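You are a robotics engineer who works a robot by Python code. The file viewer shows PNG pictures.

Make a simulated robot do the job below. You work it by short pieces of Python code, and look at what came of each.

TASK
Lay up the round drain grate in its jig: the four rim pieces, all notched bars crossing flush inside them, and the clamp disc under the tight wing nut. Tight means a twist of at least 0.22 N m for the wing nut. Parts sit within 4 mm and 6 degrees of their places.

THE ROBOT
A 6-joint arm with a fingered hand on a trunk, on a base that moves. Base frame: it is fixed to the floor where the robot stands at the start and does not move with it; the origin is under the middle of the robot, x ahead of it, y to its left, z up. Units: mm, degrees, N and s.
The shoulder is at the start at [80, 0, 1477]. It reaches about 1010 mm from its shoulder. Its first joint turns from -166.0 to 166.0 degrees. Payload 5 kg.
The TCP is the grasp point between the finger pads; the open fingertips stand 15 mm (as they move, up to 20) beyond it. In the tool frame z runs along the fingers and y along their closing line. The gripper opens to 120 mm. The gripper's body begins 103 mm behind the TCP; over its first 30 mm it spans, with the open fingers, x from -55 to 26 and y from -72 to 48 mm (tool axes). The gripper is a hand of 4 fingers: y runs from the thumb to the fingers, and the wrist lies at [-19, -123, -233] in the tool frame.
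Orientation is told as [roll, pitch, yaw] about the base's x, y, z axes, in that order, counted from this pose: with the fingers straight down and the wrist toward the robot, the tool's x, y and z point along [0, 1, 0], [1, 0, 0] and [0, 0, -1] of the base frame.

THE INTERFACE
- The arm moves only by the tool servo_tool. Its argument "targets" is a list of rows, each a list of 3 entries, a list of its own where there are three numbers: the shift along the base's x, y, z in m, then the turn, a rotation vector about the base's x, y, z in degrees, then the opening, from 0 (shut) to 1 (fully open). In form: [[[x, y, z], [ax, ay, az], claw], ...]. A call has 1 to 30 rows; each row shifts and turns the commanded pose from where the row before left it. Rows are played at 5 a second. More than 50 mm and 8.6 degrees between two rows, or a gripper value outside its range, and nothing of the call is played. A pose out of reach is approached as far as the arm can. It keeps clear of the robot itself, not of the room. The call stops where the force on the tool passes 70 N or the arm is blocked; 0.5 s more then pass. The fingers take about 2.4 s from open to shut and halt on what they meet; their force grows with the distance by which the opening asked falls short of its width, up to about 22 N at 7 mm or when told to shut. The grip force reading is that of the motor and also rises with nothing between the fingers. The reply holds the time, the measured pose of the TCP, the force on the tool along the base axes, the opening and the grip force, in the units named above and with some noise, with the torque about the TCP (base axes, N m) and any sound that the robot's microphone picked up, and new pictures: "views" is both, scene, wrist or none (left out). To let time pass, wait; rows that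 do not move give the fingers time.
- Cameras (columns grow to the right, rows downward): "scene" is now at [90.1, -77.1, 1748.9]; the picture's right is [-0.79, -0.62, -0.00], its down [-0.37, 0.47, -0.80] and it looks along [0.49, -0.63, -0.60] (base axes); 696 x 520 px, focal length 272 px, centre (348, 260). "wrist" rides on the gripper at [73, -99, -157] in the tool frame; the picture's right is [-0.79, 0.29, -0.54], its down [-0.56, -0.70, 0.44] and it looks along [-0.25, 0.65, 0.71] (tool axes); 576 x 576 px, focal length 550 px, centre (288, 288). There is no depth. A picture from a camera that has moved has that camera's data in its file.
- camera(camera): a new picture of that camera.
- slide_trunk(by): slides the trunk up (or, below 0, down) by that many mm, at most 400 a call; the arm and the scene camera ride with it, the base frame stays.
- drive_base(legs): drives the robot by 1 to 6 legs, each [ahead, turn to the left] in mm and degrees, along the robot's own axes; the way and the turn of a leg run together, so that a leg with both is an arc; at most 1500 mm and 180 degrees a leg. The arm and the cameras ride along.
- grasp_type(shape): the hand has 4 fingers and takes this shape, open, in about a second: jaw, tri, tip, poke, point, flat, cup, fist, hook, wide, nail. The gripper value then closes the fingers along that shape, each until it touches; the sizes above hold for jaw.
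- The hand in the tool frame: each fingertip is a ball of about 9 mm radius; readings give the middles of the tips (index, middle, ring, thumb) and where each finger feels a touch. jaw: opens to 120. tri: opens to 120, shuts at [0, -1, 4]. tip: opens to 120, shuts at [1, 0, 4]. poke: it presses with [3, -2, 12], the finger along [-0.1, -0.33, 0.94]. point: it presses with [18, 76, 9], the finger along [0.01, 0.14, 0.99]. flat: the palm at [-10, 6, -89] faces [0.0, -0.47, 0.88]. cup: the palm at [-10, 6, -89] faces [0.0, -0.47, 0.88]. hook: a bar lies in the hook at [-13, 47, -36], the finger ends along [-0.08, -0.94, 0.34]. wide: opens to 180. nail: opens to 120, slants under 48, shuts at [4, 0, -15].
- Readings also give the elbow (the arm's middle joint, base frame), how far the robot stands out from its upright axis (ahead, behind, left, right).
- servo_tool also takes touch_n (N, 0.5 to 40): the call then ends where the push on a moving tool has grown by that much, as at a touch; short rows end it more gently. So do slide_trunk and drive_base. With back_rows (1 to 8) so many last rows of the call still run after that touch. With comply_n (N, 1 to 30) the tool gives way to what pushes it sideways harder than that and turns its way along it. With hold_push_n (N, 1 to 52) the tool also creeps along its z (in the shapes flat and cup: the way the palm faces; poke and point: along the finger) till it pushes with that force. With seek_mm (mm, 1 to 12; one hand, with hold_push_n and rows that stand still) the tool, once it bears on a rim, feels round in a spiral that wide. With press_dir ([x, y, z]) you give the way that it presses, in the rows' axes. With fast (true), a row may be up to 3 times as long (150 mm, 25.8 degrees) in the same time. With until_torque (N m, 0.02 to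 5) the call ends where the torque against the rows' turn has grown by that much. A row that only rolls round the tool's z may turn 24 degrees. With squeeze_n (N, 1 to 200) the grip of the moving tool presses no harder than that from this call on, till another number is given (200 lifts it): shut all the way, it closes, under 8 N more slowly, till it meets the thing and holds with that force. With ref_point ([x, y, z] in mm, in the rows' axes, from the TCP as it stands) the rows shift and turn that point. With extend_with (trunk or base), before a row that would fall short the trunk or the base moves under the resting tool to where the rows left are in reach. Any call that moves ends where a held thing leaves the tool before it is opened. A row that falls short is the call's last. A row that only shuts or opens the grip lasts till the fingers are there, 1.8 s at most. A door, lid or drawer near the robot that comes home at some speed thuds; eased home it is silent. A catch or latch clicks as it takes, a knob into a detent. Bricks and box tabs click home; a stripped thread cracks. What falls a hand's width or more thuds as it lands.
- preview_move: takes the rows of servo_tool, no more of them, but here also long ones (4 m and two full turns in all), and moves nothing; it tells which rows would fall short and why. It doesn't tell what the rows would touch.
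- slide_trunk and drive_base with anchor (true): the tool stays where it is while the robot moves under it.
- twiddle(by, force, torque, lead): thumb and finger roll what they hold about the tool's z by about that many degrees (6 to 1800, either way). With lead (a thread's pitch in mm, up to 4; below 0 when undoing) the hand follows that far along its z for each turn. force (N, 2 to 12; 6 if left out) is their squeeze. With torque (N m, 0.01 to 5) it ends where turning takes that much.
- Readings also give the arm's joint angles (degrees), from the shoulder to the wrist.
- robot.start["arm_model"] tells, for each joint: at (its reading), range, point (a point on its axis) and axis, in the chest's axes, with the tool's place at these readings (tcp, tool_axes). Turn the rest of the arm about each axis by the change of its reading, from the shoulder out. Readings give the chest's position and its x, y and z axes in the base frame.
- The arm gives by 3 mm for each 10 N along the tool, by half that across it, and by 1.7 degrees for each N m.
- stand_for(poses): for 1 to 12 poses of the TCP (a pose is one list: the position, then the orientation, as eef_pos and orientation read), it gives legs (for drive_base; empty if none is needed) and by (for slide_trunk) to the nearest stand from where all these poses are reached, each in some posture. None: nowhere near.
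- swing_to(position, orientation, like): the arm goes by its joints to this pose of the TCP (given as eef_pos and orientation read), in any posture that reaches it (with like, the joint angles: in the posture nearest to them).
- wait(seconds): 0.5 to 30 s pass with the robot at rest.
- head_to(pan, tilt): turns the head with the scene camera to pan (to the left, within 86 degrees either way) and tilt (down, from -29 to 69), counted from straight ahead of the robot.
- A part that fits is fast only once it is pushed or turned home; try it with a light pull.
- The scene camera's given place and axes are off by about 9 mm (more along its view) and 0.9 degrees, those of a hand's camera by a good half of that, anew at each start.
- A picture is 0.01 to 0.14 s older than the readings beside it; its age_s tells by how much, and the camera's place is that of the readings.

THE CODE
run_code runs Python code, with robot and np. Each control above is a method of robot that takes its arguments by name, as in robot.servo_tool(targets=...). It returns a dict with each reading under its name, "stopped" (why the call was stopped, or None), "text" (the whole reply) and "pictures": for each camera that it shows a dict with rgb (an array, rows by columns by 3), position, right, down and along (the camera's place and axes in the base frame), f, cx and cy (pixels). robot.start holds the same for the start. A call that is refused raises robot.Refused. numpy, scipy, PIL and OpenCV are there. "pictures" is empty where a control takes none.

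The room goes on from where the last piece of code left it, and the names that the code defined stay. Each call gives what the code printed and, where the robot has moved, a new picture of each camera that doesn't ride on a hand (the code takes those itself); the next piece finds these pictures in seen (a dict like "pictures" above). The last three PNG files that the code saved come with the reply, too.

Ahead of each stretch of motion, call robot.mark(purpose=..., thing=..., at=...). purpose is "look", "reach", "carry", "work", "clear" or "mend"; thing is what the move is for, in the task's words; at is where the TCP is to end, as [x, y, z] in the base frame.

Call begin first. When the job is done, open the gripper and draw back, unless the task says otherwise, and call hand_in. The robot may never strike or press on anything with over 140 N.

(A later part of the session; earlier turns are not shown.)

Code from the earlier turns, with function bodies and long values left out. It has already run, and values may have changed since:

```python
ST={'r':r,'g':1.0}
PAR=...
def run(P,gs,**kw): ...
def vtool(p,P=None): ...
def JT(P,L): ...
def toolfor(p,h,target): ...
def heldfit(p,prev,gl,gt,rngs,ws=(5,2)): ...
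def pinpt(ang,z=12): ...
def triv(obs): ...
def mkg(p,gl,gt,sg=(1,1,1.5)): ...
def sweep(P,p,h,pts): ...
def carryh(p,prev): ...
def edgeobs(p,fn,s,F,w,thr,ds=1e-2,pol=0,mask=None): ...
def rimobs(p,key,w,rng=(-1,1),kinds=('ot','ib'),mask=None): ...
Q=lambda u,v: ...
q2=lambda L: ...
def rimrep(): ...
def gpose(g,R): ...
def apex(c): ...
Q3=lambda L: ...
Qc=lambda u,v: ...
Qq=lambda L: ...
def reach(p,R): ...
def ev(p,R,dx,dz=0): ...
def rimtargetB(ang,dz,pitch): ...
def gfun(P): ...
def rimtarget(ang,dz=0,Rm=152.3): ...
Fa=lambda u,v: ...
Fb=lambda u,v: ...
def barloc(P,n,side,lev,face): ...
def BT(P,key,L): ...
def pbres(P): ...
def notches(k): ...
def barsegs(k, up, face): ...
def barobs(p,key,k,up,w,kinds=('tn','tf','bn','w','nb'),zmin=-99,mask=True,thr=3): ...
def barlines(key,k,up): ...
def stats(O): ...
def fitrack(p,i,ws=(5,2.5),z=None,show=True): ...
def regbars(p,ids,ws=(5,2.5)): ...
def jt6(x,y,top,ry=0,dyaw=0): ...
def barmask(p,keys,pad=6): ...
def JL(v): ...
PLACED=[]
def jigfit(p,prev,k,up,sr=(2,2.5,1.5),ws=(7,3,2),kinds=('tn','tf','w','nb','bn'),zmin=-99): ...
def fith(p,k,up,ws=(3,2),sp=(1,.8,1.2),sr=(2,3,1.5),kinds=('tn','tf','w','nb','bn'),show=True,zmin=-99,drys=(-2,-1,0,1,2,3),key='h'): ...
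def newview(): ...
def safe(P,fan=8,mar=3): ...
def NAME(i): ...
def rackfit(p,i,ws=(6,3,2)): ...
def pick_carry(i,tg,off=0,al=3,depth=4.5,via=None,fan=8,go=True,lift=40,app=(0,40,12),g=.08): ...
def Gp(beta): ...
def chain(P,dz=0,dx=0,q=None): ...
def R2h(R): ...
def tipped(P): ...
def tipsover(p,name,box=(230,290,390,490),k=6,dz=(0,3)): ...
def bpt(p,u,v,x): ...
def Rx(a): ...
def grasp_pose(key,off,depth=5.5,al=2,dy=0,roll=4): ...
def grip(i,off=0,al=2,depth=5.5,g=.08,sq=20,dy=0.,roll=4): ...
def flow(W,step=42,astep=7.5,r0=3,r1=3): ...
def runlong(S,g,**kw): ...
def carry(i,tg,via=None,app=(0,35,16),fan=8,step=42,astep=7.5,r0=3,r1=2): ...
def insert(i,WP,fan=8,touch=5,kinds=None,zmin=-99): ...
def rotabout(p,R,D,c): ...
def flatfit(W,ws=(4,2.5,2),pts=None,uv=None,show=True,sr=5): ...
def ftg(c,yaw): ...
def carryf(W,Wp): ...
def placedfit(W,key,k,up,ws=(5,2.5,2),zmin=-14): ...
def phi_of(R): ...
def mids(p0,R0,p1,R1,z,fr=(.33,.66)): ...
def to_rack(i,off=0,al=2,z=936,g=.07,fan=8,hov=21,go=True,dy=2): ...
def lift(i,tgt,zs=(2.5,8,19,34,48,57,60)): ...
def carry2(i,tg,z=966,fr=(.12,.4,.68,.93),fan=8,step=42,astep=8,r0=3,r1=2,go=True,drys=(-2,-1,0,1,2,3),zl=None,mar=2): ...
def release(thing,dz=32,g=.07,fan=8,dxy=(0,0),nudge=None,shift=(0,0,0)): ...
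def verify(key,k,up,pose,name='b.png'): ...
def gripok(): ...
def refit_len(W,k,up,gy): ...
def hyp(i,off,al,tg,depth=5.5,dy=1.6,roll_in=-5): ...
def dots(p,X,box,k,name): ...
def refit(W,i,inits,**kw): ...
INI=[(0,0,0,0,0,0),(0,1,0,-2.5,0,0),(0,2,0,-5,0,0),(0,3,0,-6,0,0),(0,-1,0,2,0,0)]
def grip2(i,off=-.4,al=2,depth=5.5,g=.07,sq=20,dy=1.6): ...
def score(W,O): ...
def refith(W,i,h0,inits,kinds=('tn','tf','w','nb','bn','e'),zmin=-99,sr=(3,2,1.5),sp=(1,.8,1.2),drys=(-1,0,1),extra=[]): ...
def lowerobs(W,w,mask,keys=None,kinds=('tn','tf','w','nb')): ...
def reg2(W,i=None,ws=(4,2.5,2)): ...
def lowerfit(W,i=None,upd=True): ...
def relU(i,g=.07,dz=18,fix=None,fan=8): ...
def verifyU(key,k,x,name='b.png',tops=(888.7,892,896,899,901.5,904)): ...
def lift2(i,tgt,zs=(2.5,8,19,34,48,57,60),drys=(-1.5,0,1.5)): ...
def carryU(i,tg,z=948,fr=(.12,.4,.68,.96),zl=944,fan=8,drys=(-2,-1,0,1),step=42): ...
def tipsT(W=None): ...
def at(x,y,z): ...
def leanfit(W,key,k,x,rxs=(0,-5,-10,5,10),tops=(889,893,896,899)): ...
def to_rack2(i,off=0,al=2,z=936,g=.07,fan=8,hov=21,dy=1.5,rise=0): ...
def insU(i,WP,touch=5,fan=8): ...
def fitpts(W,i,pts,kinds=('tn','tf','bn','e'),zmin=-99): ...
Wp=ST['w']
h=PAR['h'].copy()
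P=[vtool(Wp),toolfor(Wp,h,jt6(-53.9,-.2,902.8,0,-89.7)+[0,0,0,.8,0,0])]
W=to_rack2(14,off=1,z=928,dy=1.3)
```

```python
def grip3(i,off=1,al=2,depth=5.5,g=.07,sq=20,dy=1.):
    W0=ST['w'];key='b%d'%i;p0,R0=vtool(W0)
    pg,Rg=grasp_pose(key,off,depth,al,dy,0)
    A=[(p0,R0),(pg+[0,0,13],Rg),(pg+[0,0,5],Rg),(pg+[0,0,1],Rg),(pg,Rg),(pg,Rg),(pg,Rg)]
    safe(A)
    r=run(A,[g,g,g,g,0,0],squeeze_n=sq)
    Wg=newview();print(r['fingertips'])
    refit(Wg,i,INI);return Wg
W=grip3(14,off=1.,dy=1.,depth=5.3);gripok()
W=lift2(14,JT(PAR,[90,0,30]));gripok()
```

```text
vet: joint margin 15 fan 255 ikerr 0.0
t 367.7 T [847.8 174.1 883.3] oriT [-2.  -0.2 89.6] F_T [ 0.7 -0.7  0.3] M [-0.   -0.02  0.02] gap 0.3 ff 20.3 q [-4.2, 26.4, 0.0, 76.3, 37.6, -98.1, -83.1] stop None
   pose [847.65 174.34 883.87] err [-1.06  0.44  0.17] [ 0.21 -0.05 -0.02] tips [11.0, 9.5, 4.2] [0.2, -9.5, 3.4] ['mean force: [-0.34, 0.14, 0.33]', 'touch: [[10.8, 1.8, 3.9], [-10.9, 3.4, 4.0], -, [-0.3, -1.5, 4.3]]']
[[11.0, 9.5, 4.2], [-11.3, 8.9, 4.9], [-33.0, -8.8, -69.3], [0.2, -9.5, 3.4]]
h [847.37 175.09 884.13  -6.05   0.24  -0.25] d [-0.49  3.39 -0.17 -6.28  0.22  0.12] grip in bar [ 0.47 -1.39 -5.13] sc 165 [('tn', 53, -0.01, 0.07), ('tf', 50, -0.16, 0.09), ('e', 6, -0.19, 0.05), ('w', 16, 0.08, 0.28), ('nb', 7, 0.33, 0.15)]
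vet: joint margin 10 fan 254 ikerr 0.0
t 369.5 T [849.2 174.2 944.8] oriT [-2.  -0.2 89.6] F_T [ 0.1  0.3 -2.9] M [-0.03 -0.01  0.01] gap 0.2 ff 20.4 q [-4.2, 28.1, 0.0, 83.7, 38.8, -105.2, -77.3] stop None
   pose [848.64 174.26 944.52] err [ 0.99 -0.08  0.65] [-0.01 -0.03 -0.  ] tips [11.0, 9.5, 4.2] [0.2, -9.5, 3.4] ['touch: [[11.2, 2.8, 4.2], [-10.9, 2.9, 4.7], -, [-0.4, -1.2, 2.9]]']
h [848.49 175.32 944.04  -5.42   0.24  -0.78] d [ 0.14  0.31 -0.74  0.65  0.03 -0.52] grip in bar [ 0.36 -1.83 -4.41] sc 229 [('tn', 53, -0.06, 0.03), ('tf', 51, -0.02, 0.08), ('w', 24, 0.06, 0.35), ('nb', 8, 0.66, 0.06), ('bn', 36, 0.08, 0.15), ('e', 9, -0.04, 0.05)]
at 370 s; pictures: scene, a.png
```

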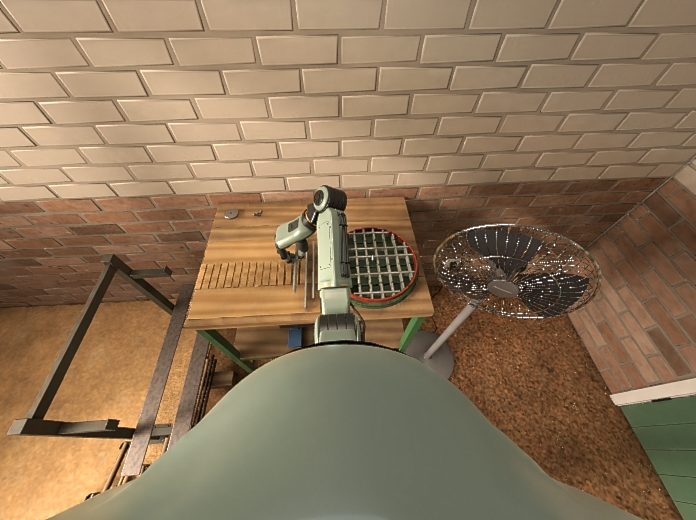

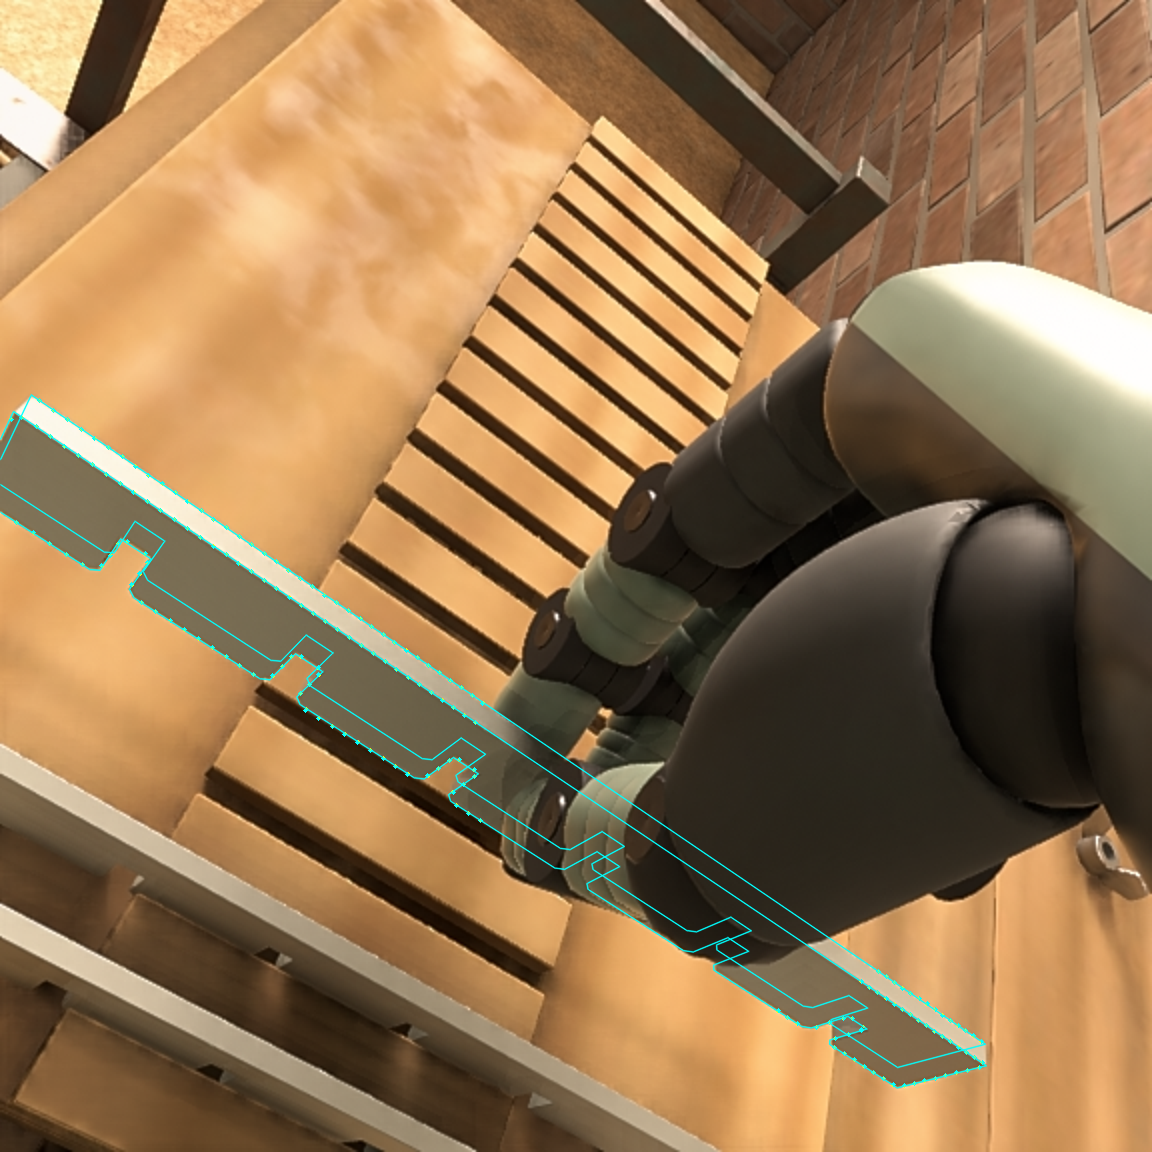

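```python
W=carryU(14,jt6(89.3,0,921,.5,-90),z=944,zl=936,fr=(.12,.4,.68,.93),drys=(-1,0,1));gripok()
```

```text
vet: joint margin 10 fan 112 ikerr 0.0
15
t 372.9 T [950.6 -87.5 919. ] oriT [-1.6 -5.4  0.2] F_T [-0.1 -0.4 -2.4] M [-0.01  0.01  0.02] gap 0.2 ff 19.2 q [12.4, 22.2, 0.0, 87.1, 10.7, -68.0, -17.4] stop None
   pose [949.88 -86.38 919.92] err [ 0.43  0.11 -1.46] [0.21 0.06 0.29] tips [11.0, 9.5, 4.2] [0.2, -9.5, 3.4] ['touch: [[11.0, 3.3, 3.1], [-11.3, 2.4, 3.7], -, [-0.1, -2.6, 4.0]]']
reg [-0.82  0.24  0.09 -0.19 -0.02 -0.02] [(5, -0.4), (11, -0.6)] [('L18', 'tn', 21, -0.4), ('L18', 'tf', 23, 0.1), ('L90', 'tn', 8, 0.2), ('L90', 'tf', 9, 0.7), ('R90', 'tn', 7, 0.3), ('R90', 'tf', 7, 0.5), ('R18', 'tn', 11, -0.1), ('R18', 'tf', 10, -0.1), ('L54', 'tn', 20, -0.2), ('L54', 'tf', 23, -0.8), ('R54', 'tn', 8, 0.5), ('R54', 'tf', 7, 0.2), ('U+54', 'tn', 58, -0.4), ('U+54', 'tf', 63, -0.2), ('U+18', 'tn', 14, 0.3), ('U+18', 'tf', 21, 0.3), ('U+126', 'tf', 24, 0.3)]
h [949.79 -85.79 919.77   0.38   0.59 -89.95] d [-0.36  0.19  0.14  0.43  0.06  0.15] grip in bar [ 0.54 -1.5  -4.54] sc 201 [('tn', 54, -0.12, 0.03), ('tf', 51, 0.11, 0.17), ('w', 22, 0.09, 0.72), ('nb', 8, 0.73, 0.22), ('bn', 35, -0.07, 0.07), ('e', 8, -0.08, 0.06)]
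in jig [ 88.54   0.54 919.77   0.38   0.59 -89.57]
at 373 s; pictures: scene, a.png
```

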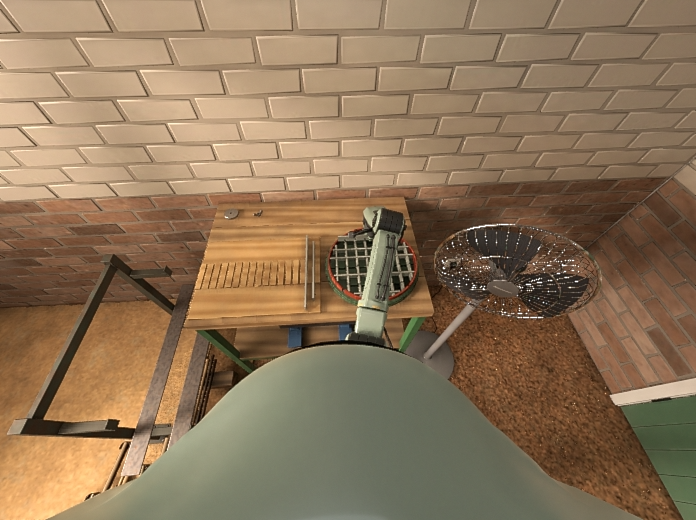

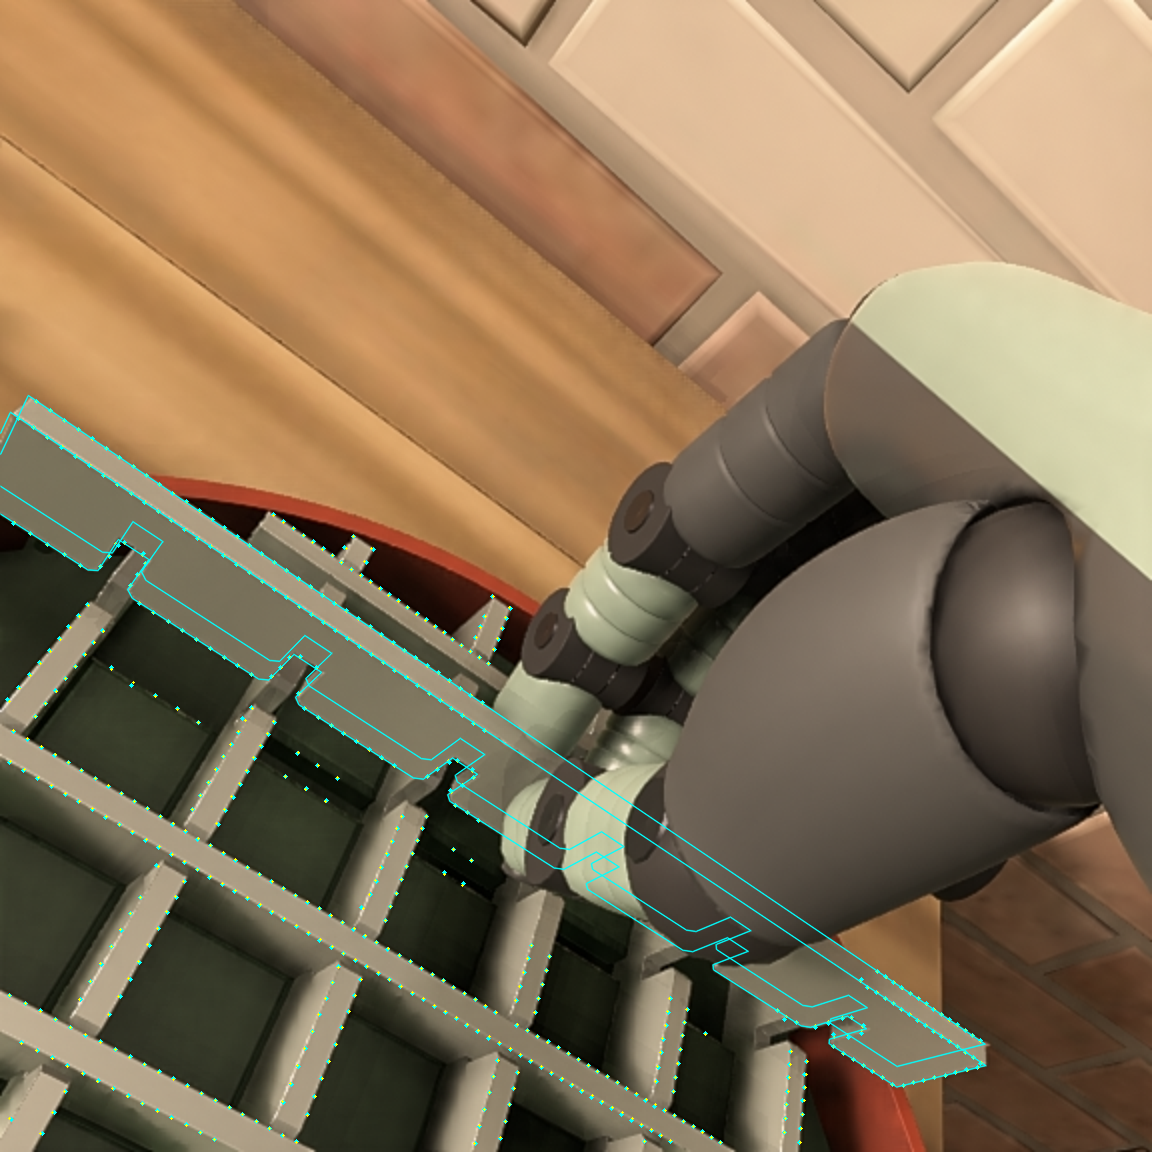

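```python
W=insU(14,[(89,.1,916.5,.8),(89.1,.1,914,.8),(89.2,-.5,912.8,.5),(89.4,-.4,911,0),(89.7,-.2,908,0),(89.8,-.15,905.5,0),(89.8,-.15,903.6,0)])
```

```text
vet: joint margin 47 fan 109 ikerr 0.0
t 374.6 T [951.4 -87.4 905.6] oriT [-2.  -4.9 -0.2] F_T [ 0.7  0.6 -1.4] M [ 0.01  0.   -0.01] gap 0.2 ff 19.5 q [12.1, 22.2, 0.0, 84.6, 9.8, -65.9, -17.3] stop None
   pose [950.92 -86.7  905.07] err [0.6  0.13 1.23] [ 0.32  0.26 -0.02] tips [11.0, 9.5, 4.2] [0.2, -9.5, 3.4] ['touch: [[11.3, 2.7, 3.8], [-10.7, 2.6, 4.4], -, [-0.1, -2.0, 4.1]]']
reg [-0.13 -0.54 -0.69 -0.21 -0.   -0.  ] [(10, -0.39)] [('L18', 'tn', 22, -0.5), ('L18', 'tf', 15, 0.4), ('L90', 'tn', 8, 0.2), ('L90', 'tf', 8, 0.9), ('R90', 'tn', 5, 0.2), ('R90', 'tf', 4, 0.6), ('R18', 'tn', 9, -0.0), ('R18', 'tf', 8, -0.1), ('L54', 'tn', 21, -0.2), ('L54', 'tf', 23, -0.8), ('R54', 'tn', 6, 0.5), ('R54', 'tf', 6, 0.3), ('U+54', 'tn', 60, -0.5), ('U+54', 'tf', 66, -0.2), ('U+18', 'tn', 16, 0.3), ('U+18', 'tf', 23, 0.2), ('U+126', 'tn', 23, -0.3), ('U+126', 'tf', 23, 0.2)]
h [951.19 -86.92 904.55   0.38   0.26 -90.32] d [-0.33 -0.02  0.41  0.64  0.16  0.08] grip in bar [ 0.54 -1.23 -4.94] sc 139 [('tn', 53, -0.12, 0.04), ('tf', 51, 0.1, 0.16), ('w', 7, 0.15, 0.54), ('nb', 7, 0.49, 0.06), ('e', 5, -0.23, 0.1)]
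in jig [ 89.95  -0.58 904.55   0.38   0.26 -89.94]
at 375 s; pictures: scene, a.png
```

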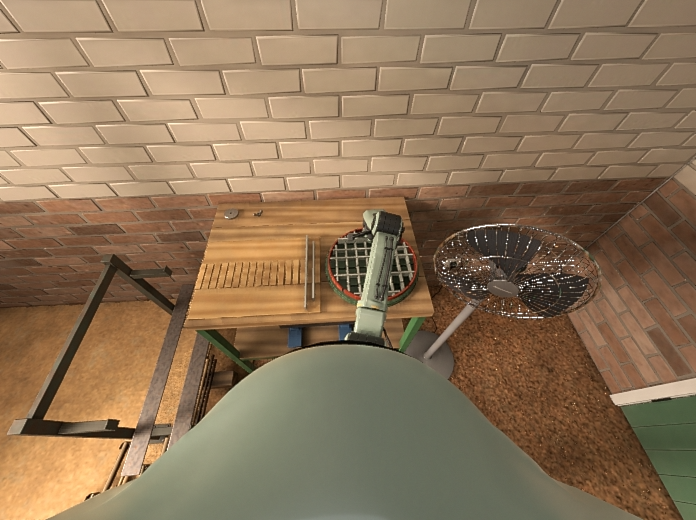

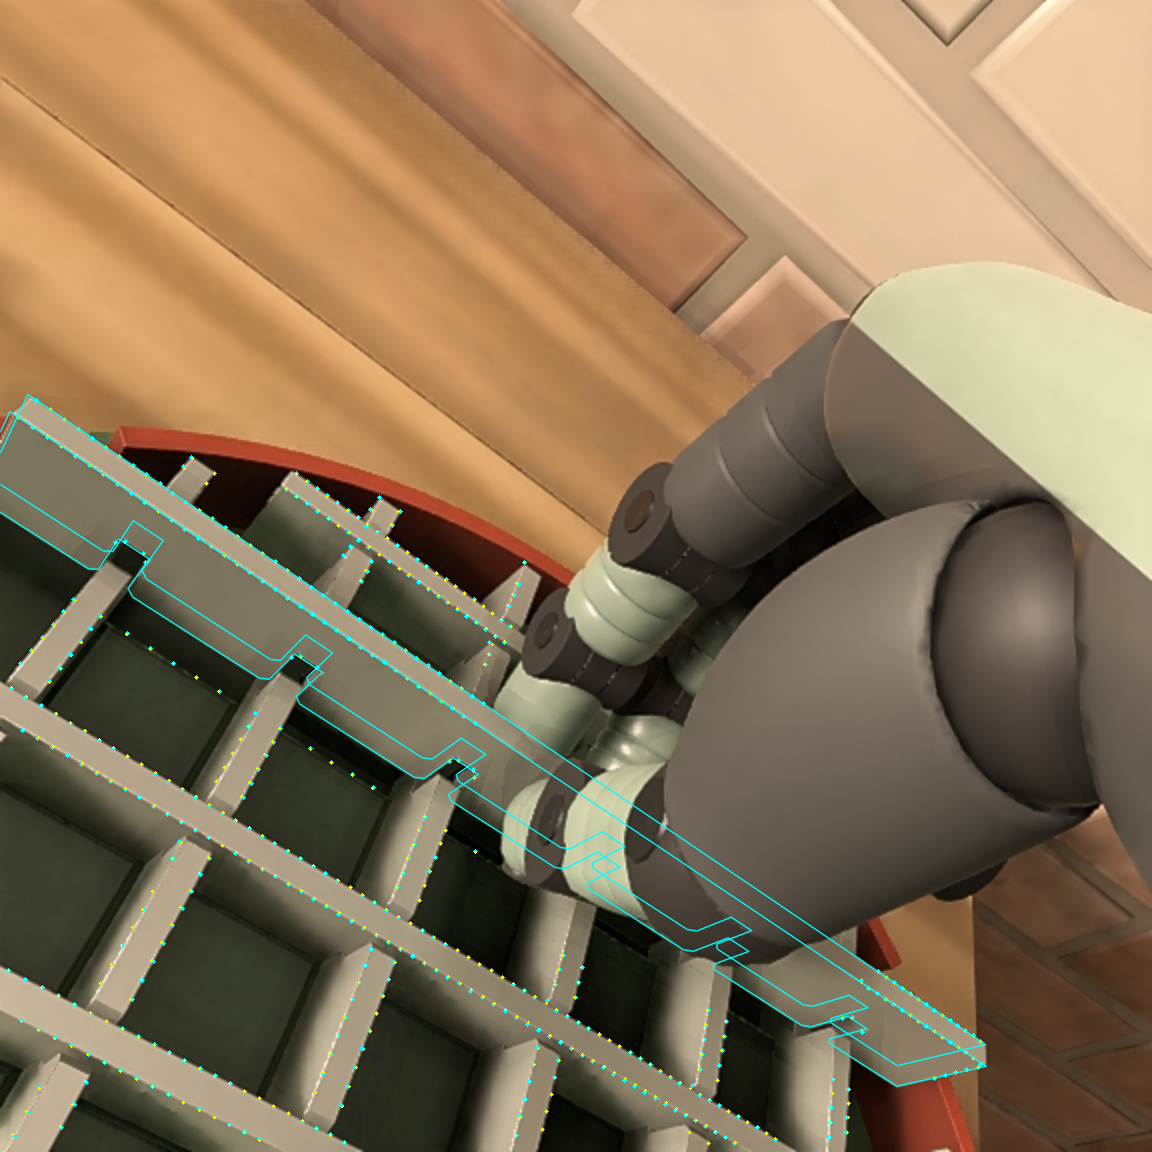

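```python
r=relU(14,dz=16,fix=jt6(89.85,-.3,903.6,.1,-90)+[0,0,0,.3,0,0])
W=verifyU('U+90',90,90)
```

```text
vet: joint margin 47 fan 109 ikerr 0.0
t 376.7 T [949.5 -88.1 920.2] oriT [-2.6 -4.9 -0.1] F_T [-0.1  0.2  0.5] M [-0.01 -0.    0.  ] gap 8.5 ff 0.0 q [12.0, 22.5, 0.0, 86.8, 9.1, -68.3, -16.8] stop None
   pose [949.71 -87.61 920.21] err [-0.98 -0.65  0.77] [-0.15 -0.08  0.06] tips [11.2, 12.7, 5.4] [0.2, -13.9, 2.7] []
reg [-0.12  0.03 -0.59 -0.14 -0.01 -0.01] [] [('L18', 'tn', 24, -0.4), ('L18', 'tf', 25, 0.0), ('L90', 'tn', 9, 0.3), ('L90', 'tf', 8, 1.1), ('R90', 'tn', 3, 0.2), ('R90', 'tf', 2, 0.7), ('R18', 'tn', 10, -0.1), ('R18', 'tf', 9, -0.0), ('L54', 'tn', 19, -0.3), ('L54', 'tf', 25, -0.9), ('R54', 'tn', 5, 0.4), ('R54', 'tf', 4, 0.0), ('U+54', 'tn', 58, -0.4), ('U+54', 'tf', 64, -0.2), ('U+18', 'tn', 14, 0.3), ('U+18', 'tf', 20, 0.3), ('U+126', 'tn', 25, -0.2), ('U+126', 'tf', 25, 0.3)]
U+90 [ 89.97   0.   887.92   0.43   0.16 -90.  ] sc 108 [('tn', 58, -0.07, 0.07), ('tf', 55, 0.25, 0.11), ('e', 2, -0.0, 0.08)]
at 377 s; pictures: scene, b.png
```

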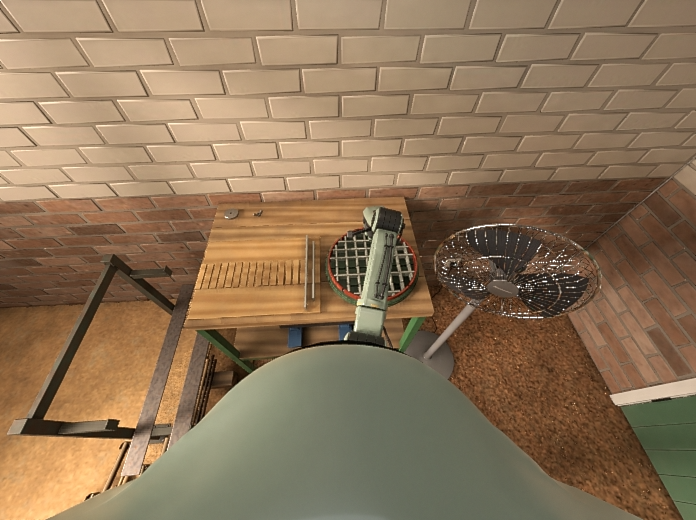

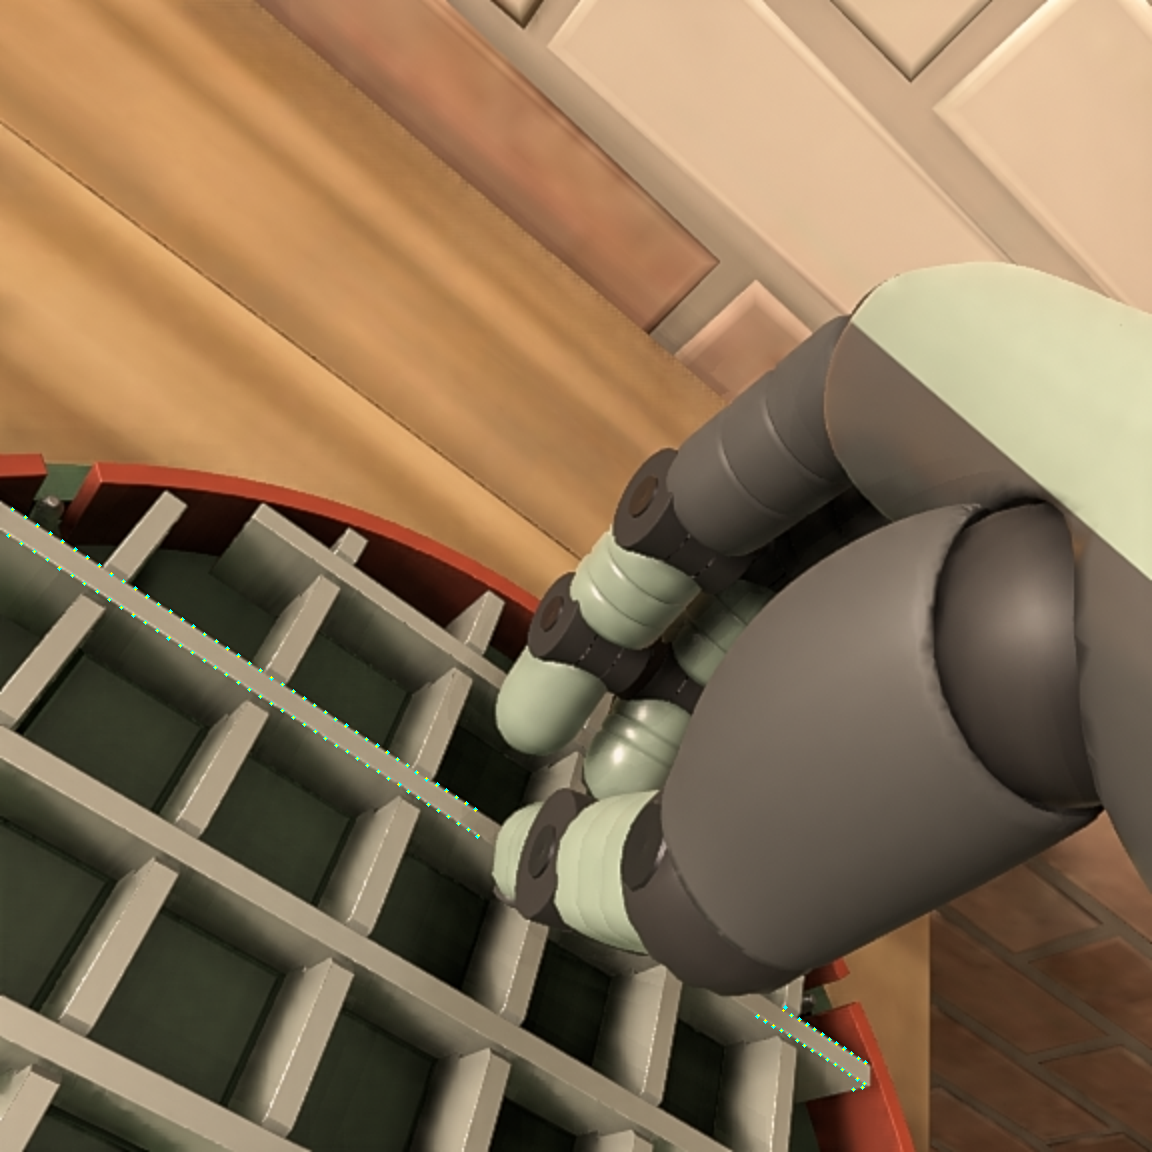

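```python
PLACED.append(('U+90',90));PAR['U+90']=jt6(89.75,0,888.3,0,-90)
W=to_rack2(15,off=28,z=926,dy=1.)
```

```text
vet: joint margin 15 fan 115 ikerr 0.0
14
t 379.7 T [875.8 149.1 905. ] oriT [-2.1 -0.1 89.6] F_T [-0.2 -0.5 -0.2] M [-0.01 -0.03 -0.03] gap 8.5 ff 0.1 q [-1.7, 31.2, 0.0, 71.7, 37.7, -99.8, -84.8] stop None
   pose [875.61 148.65 904.77] err [0.38 0.34 0.27] [ 0.06 -0.01 -0.03] tips [11.2, 12.7, 5.4] [0.2, -13.9, 2.7] []
b15 [847.67 147.5  884.34   0.27   0.01  -0.36] d [0.29 1.2  0.04 0.27 0.01 0.03] sc 190 [('tn', 58, -0.09, 0.06), ('tf', 56, 0.07, 0.09), ('e', 6, -0.15, 0.06), ('w', 16, 0.24, 0.14), ('nb', 8, 0.25, 0.24)]
at 380 s; pictures: scene, a.png
```

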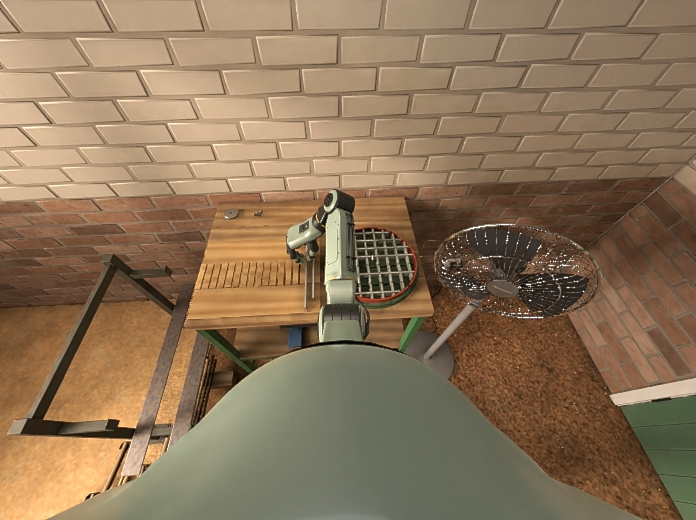

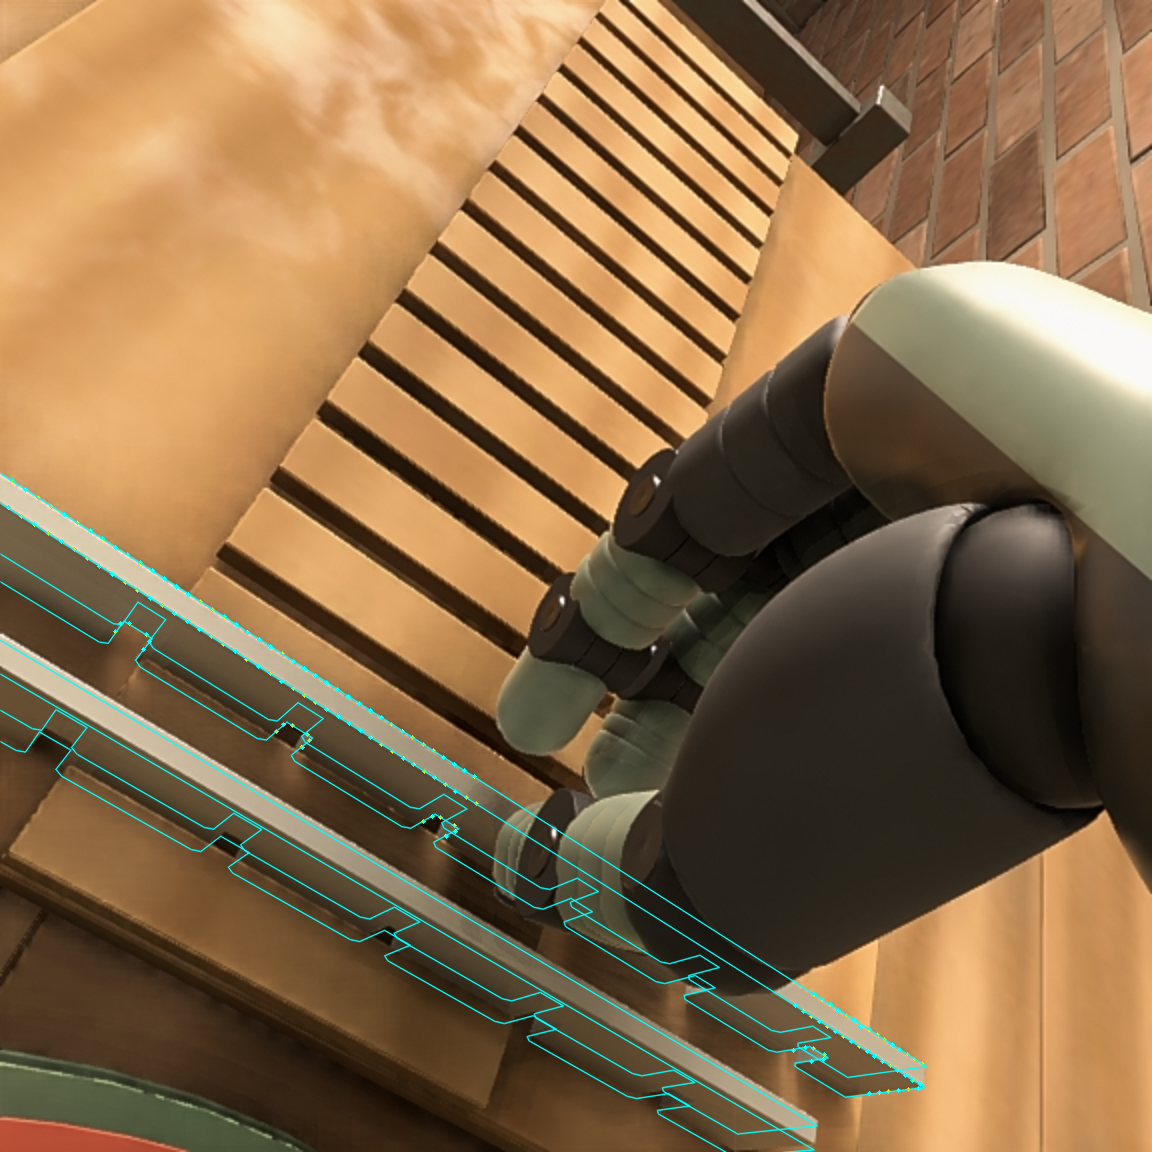

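```python
W=grip3(15,off=27.5,dy=1.2,depth=6.);gripok()
W=lift2(15,JT(PAR,[-18,-28,30]),drys=(-6,-4.5,-3,-1.5,0));gripok()
```

```text
vet: joint margin 15 fan 238 ikerr 0.0
t 382.4 T [876.7 148.5 882.9] oriT [-2.   0.  89.5] F_T [-0.6 -2.3  0.9] M [-0.05  0.02  0.04] gap 1.1 ff 20.3 q [-1.9, 30.9, 0.0, 68.6, 37.3, -97.0, -86.7] stop None
   pose [875.9  149.13 882.72] err [ 0.88 -0.62 -0.32] [-0.01  0.05 -0.13] tips [11.0, 8.1, 4.2] [0.5, -10.6, 3.2] ['mean force: [-0.84, -0.34, 0.15]', 'touch: [[11.1, 2.0, 3.6], [-9.6, 1.4, 4.1], -, [0.0, -2.5, 3.8]]']
[[11.0, 8.1, 4.2], [-10.5, 8.0, 3.8], [-32.7, -6.5, -76.0], [0.5, -10.6, 3.2]]
h [848.28 149.78 884.44  -6.41   0.08  -0.28] d [ 0.61  2.29  0.1  -6.68  0.07  0.08] grip in bar [27.78 -1.   -6.53] sc 168 [('tn', 55, -0.05, 0.03), ('tf', 53, -0.06, 0.07), ('e', 6, -0.15, 0.03), ('w', 13, 0.14, 0.26), ('nb', 6, 0.39, 0.41)]
vet: joint margin 11 fan 238 ikerr 0.0
t 384.4 T [875.5 149.2 943.6] oriT [-2.  -0.1 89.5] F_T [-0.3  1.  -2.8] M [ 0.02 -0.08 -0.01] gap 1.0 ff 19.9 q [-1.9, 32.1, 0.0, 76.8, 38.5, -104.2, -80.9] stop None
   pose [875.43 150.07 943.59] err [-0.47  0.94  0.87] [ 0.11 -0.16 -0.03] tips [10.8, 9.1, 5.0] [0.5, -10.6, 3.2] ['touch: [[10.5, 1.7, 3.5], [-9.7, 2.1, 3.3], -, [-0.2, -3.4, 4.4]]']
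h [847.41 151.38 943.01  -5.47  -4.23  -1.76] d [-0.4   0.65 -2.22  0.83 -4.15 -1.44] grip in bar [27.86 -1.14 -6.33] sc 217 [('tn', 57, -0.04, 0.04), ('tf', 55, -0.01, 0.06), ('w', 20, 0.02, 0.35), ('nb', 6, 0.74, 0.03), ('bn', 38, 0.19, 0.14), ('e', 8, -0.11, 0.04)]
at 384 s; pictures: scene, a.png
```

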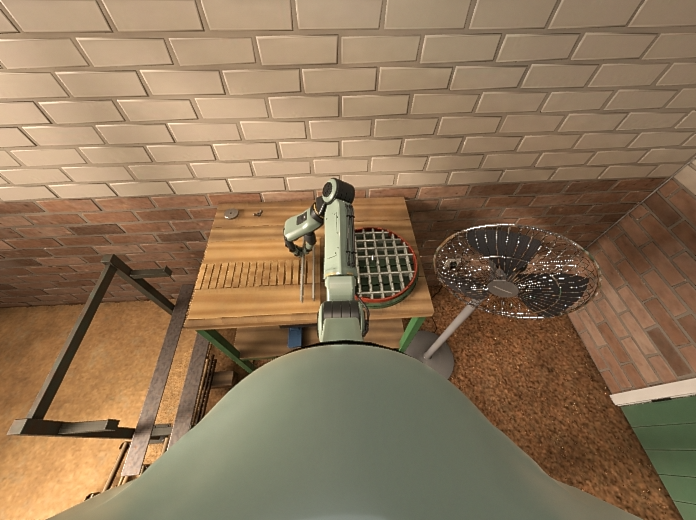

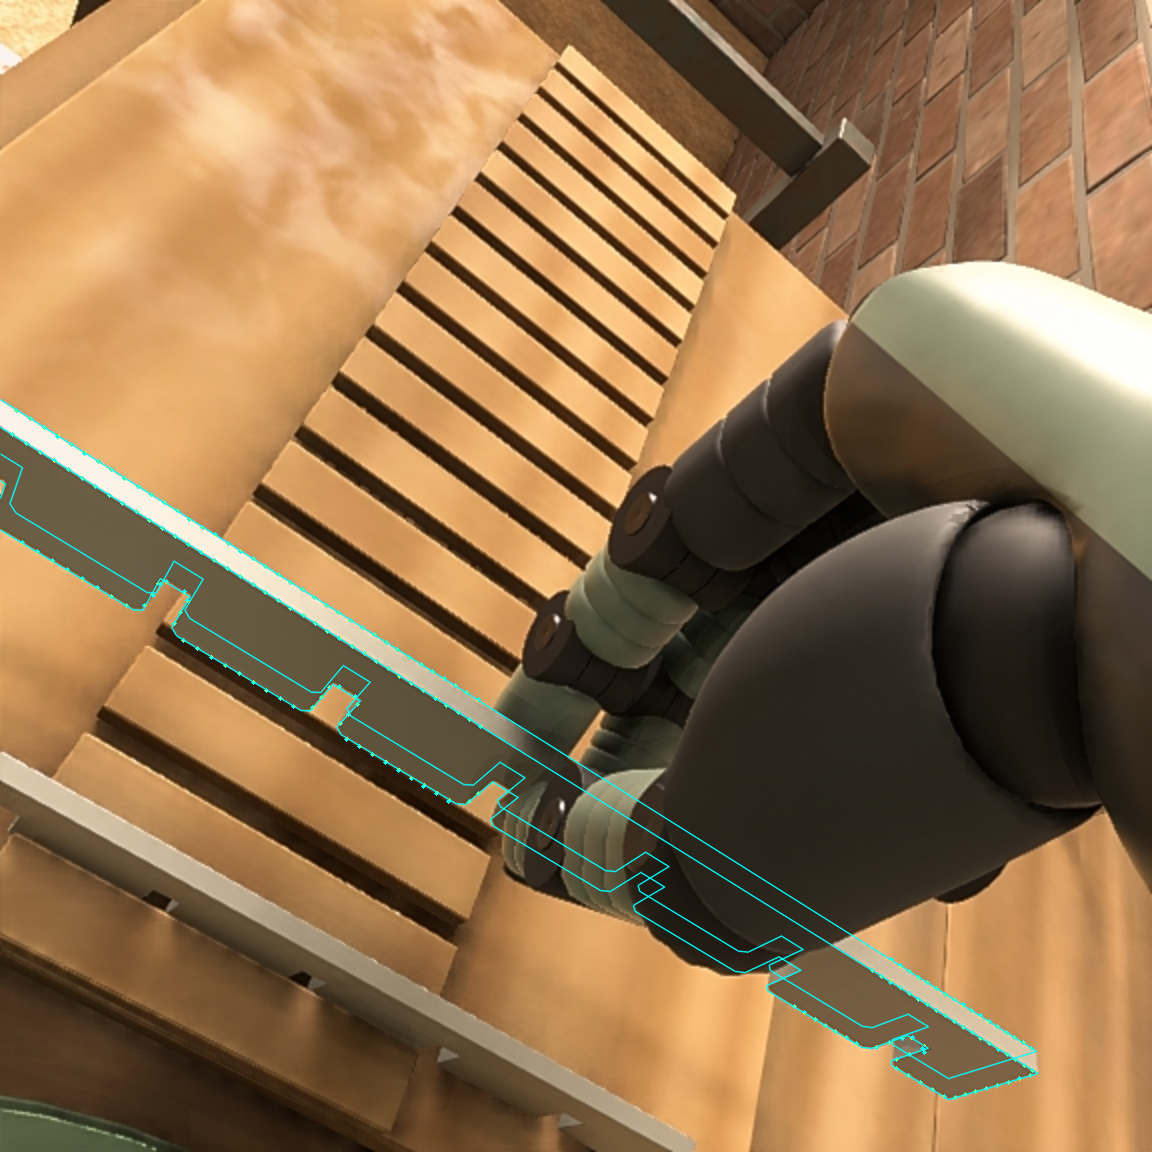

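```python
W=carryU(15,jt6(-18,0,927,2.0,-90),z=954,zl=948,fr=(.12,.4,.68,.97),drys=(-5,-4,-3,-2,-1,0));gripok()
```

```text
vet: joint margin 11 fan 73 ikerr 0.0
15
t 387.6 T [ 842.  -113.6  923. ] oriT [ 4.1 -5.3  0.7] F_T [-0.7  0.2 -2.7] M [-0.09  0.01  0.  ] gap 1.0 ff 19.6 q [22.7, 11.5, 0.0, 103.0, 21.7, -77.7, -23.7] stop None
   pose [ 842.19 -112.96  923.42] err [-0.46  0.6  -1.07] [0.12 0.41 0.26] tips [10.8, 9.1, 5.0] [0.5, -10.6, 3.2] ['touch: [[11.2, 1.7, 4.2], [-10.4, 1.7, 4.0], -, [0.4, -3.7, 3.8]]']
reg [ 0.15 -0.09 -0.26 -0.03  0.07 -0.06] [(17, -0.05), (14, 1.54)] [('L18', 'tn', 43, 0.6), ('L18', 'tf', 51, -0.2), ('L90', 'tn', 25, 0.2), ('L90', 'tf', 25, 0.6), ('R90', 'tn', 8, -0.1), ('R90', 'tf', 8, 0.2), ('R18', 'tn', 30, -0.2), ('R18', 'tf', 25, -0.2), ('L126', 'tn', 8, -0.2), ('L126', 'tf', 6, 0.3), ('R126', 'tn', 5, -0.3), ('R126', 'tf', 5, 0.0), ('L54', 'tn', 41, -1.0), ('L54', 'tf', 39, -0.4), ('R54', 'tn', 10, 0.3), ('R54', 'tf', 9, -0.0), ('U+54', 'tn', 55, -0.2), ('U+54', 'tf', 58, 0.2), ('U+18', 'tf', 1, -0.1), ('U+126', 'tn', 40, -0.3), ('U+126', 'tf', 40, 0.3), ('U-54', 'tn', 55, 0.1), ('U-54', 'tf', 61, 0.3), ('U+90', 'tn', 53, -0.1), ('U+90', 'tf', 51, 0.4)]
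h [842.58 -84.73 925.22  -0.16   0.91 -90.21] d [-0.27  0.38 -0.49  0.32 -1.19 -0.03] grip in bar [28.09 -0.9  -6.4 ] sc 197 [('tn', 56, -0.17, 0.06), ('tf', 55, 0.12, 0.08), ('w', 20, 0.14, 0.56), ('nb', 6, 0.75, 0.16), ('bn', 38, -0.01, 0.1), ('e', 8, -0.21, 0.05)]
in jig [-18.68   0.89 925.22  -0.16   0.91 -89.83]
at 388 s; pictures: scene, a.png
```

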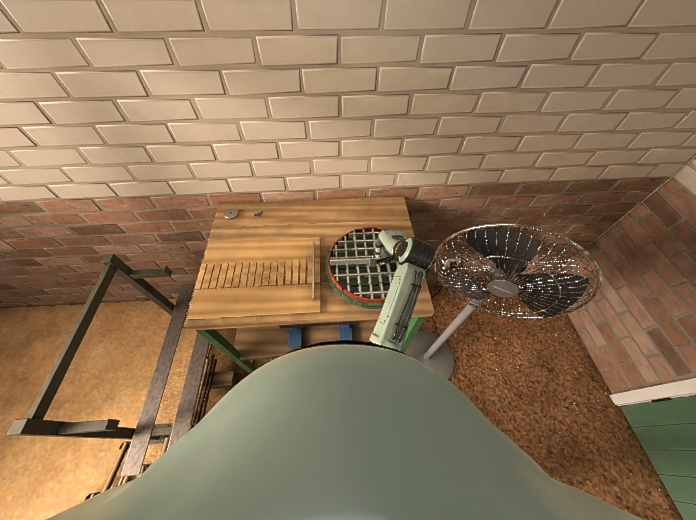

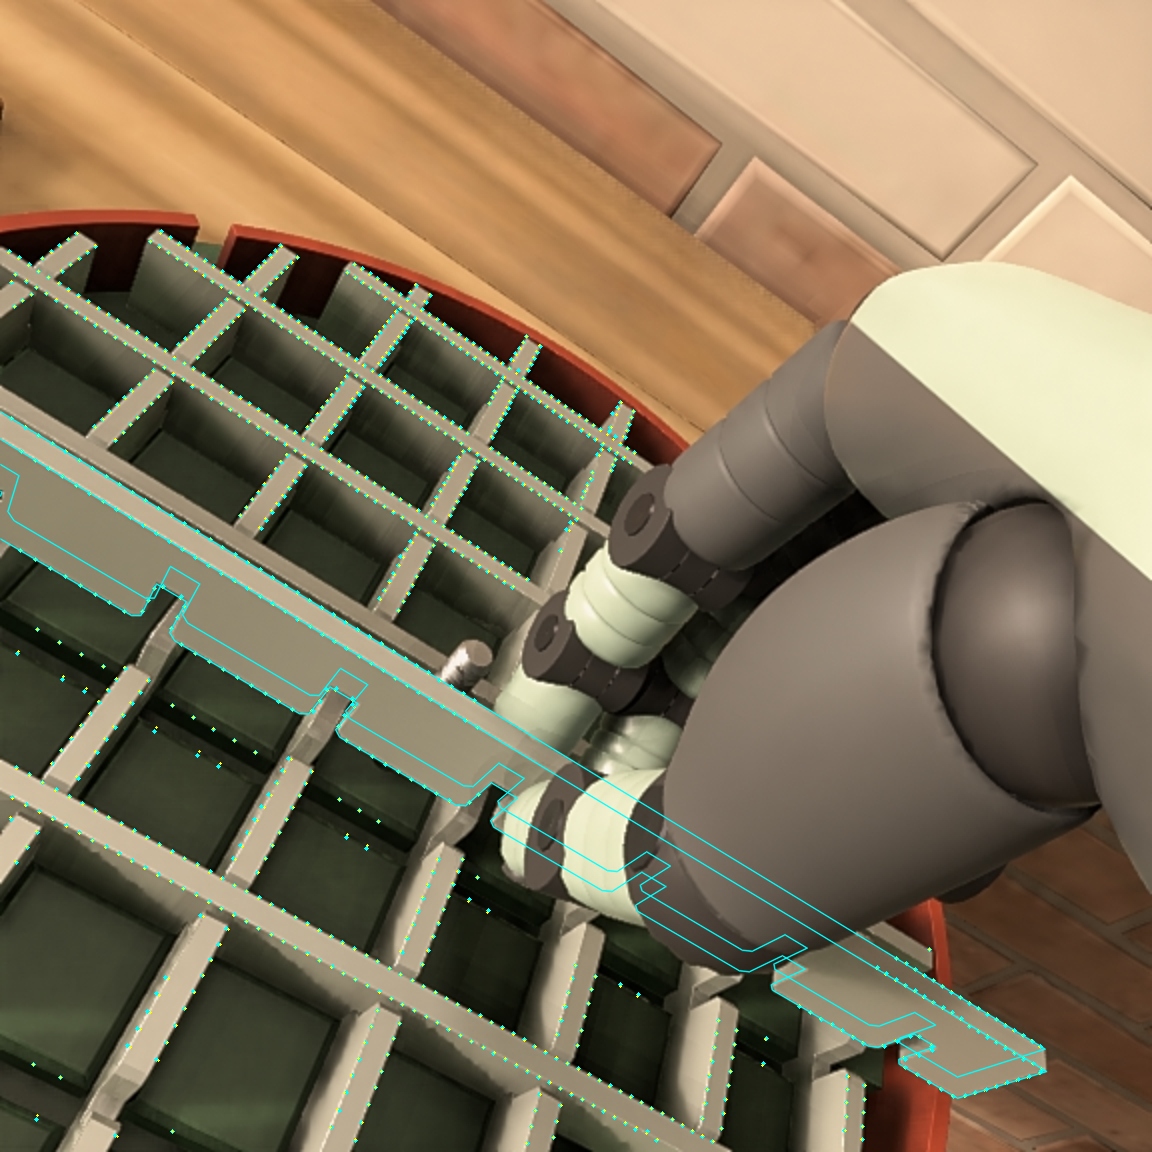

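```python
W=insU(15,[(-18.1,.3,917.5,1.4),(-18.1,.3,914,1.5),(-18.1,-.8,913,1.1),(-18.1,-.6,911,.5),(-18.1,-.2,908.3,.4),(-18.1,-.1,906,.45)])
```

```text
vet: joint margin 37 fan 66 ikerr 0.0
t 389.2 T [ 843.5 -114.3  904.7] oriT [ 3.6 -5.7  0.4] F_T [-0.7  0.2 -2.6] M [-0.06 -0.   -0.01] gap 0.9 ff 19.8 q [22.6, 10.4, 0.0, 100.9, 21.6, -74.2, -24.8] stop None
   pose [ 842.98 -114.    904.55] err [0.15 0.05 0.39] [ 0.03 -0.3  -0.14] tips [10.8, 9.1, 5.0] [0.8, -9.7, 2.6] ['touch: [[11.3, 1.5, 4.2], [-10.2, 2.1, 3.6], -, [-0.6, -2.8, 3.6]]']
reg [-0.33 -0.02 -0.41 -0.07  0.04  0.02] [(6, -0.0), (13, -0.6)] [('L18', 'tn', 43, 0.8), ('L18', 'tf', 52, -0.2), ('L90', 'tn', 28, 0.2), ('L90', 'tf', 28, 0.6), ('R90', 'tn', 6, 0.0), ('R90', 'tf', 6, 0.3), ('R18', 'tn', 26, -0.2), ('R18', 'tf', 26, -0.3), ('L126', 'tn', 9, -0.3), ('L126', 'tf', 6, 0.2), ('R126', 'tn', 4, -0.0), ('R126', 'tf', 3, 0.2), ('L54', 'tn', 42, -1.0), ('L54', 'tf', 40, -0.4), ('R54', 'tn', 8, 0.1), ('R54', 'tf', 7, -0.2), ('U+54', 'tn', 57, -0.4), ('U+54', 'tf', 57, 0.1), ('U+18', 'tn', 48, -0.1), ('U+18', 'tf', 48, 0.3), ('U+126', 'tn', 41, -0.4), ('U+126', 'tf', 42, 0.3), ('U-54', 'tn', 60, 0.0), ('U-54', 'tf', 65, 0.3), ('U+90', 'tn', 53, -0.2), ('U+90', 'tf', 50, 0.4)]
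h [843.2  -85.48 905.84   0.77   0.22 -91.2 ] d [ 0.17  0.21 -0.12  0.52 -0.19 -0.7 ] grip in bar [28.29 -0.78 -6.37] sc 130 [('tn', 56, -0.16, 0.07), ('tf', 53, 0.19, 0.06), ('w', 6, 0.21, 0.48), ('nb', 6, 0.47, 0.15), ('e', 5, -0.18, 0.08)]
in jig [-18.05   0.14 905.84   0.77   0.22 -90.82]
at 389 s; pictures: scene, a.png
```

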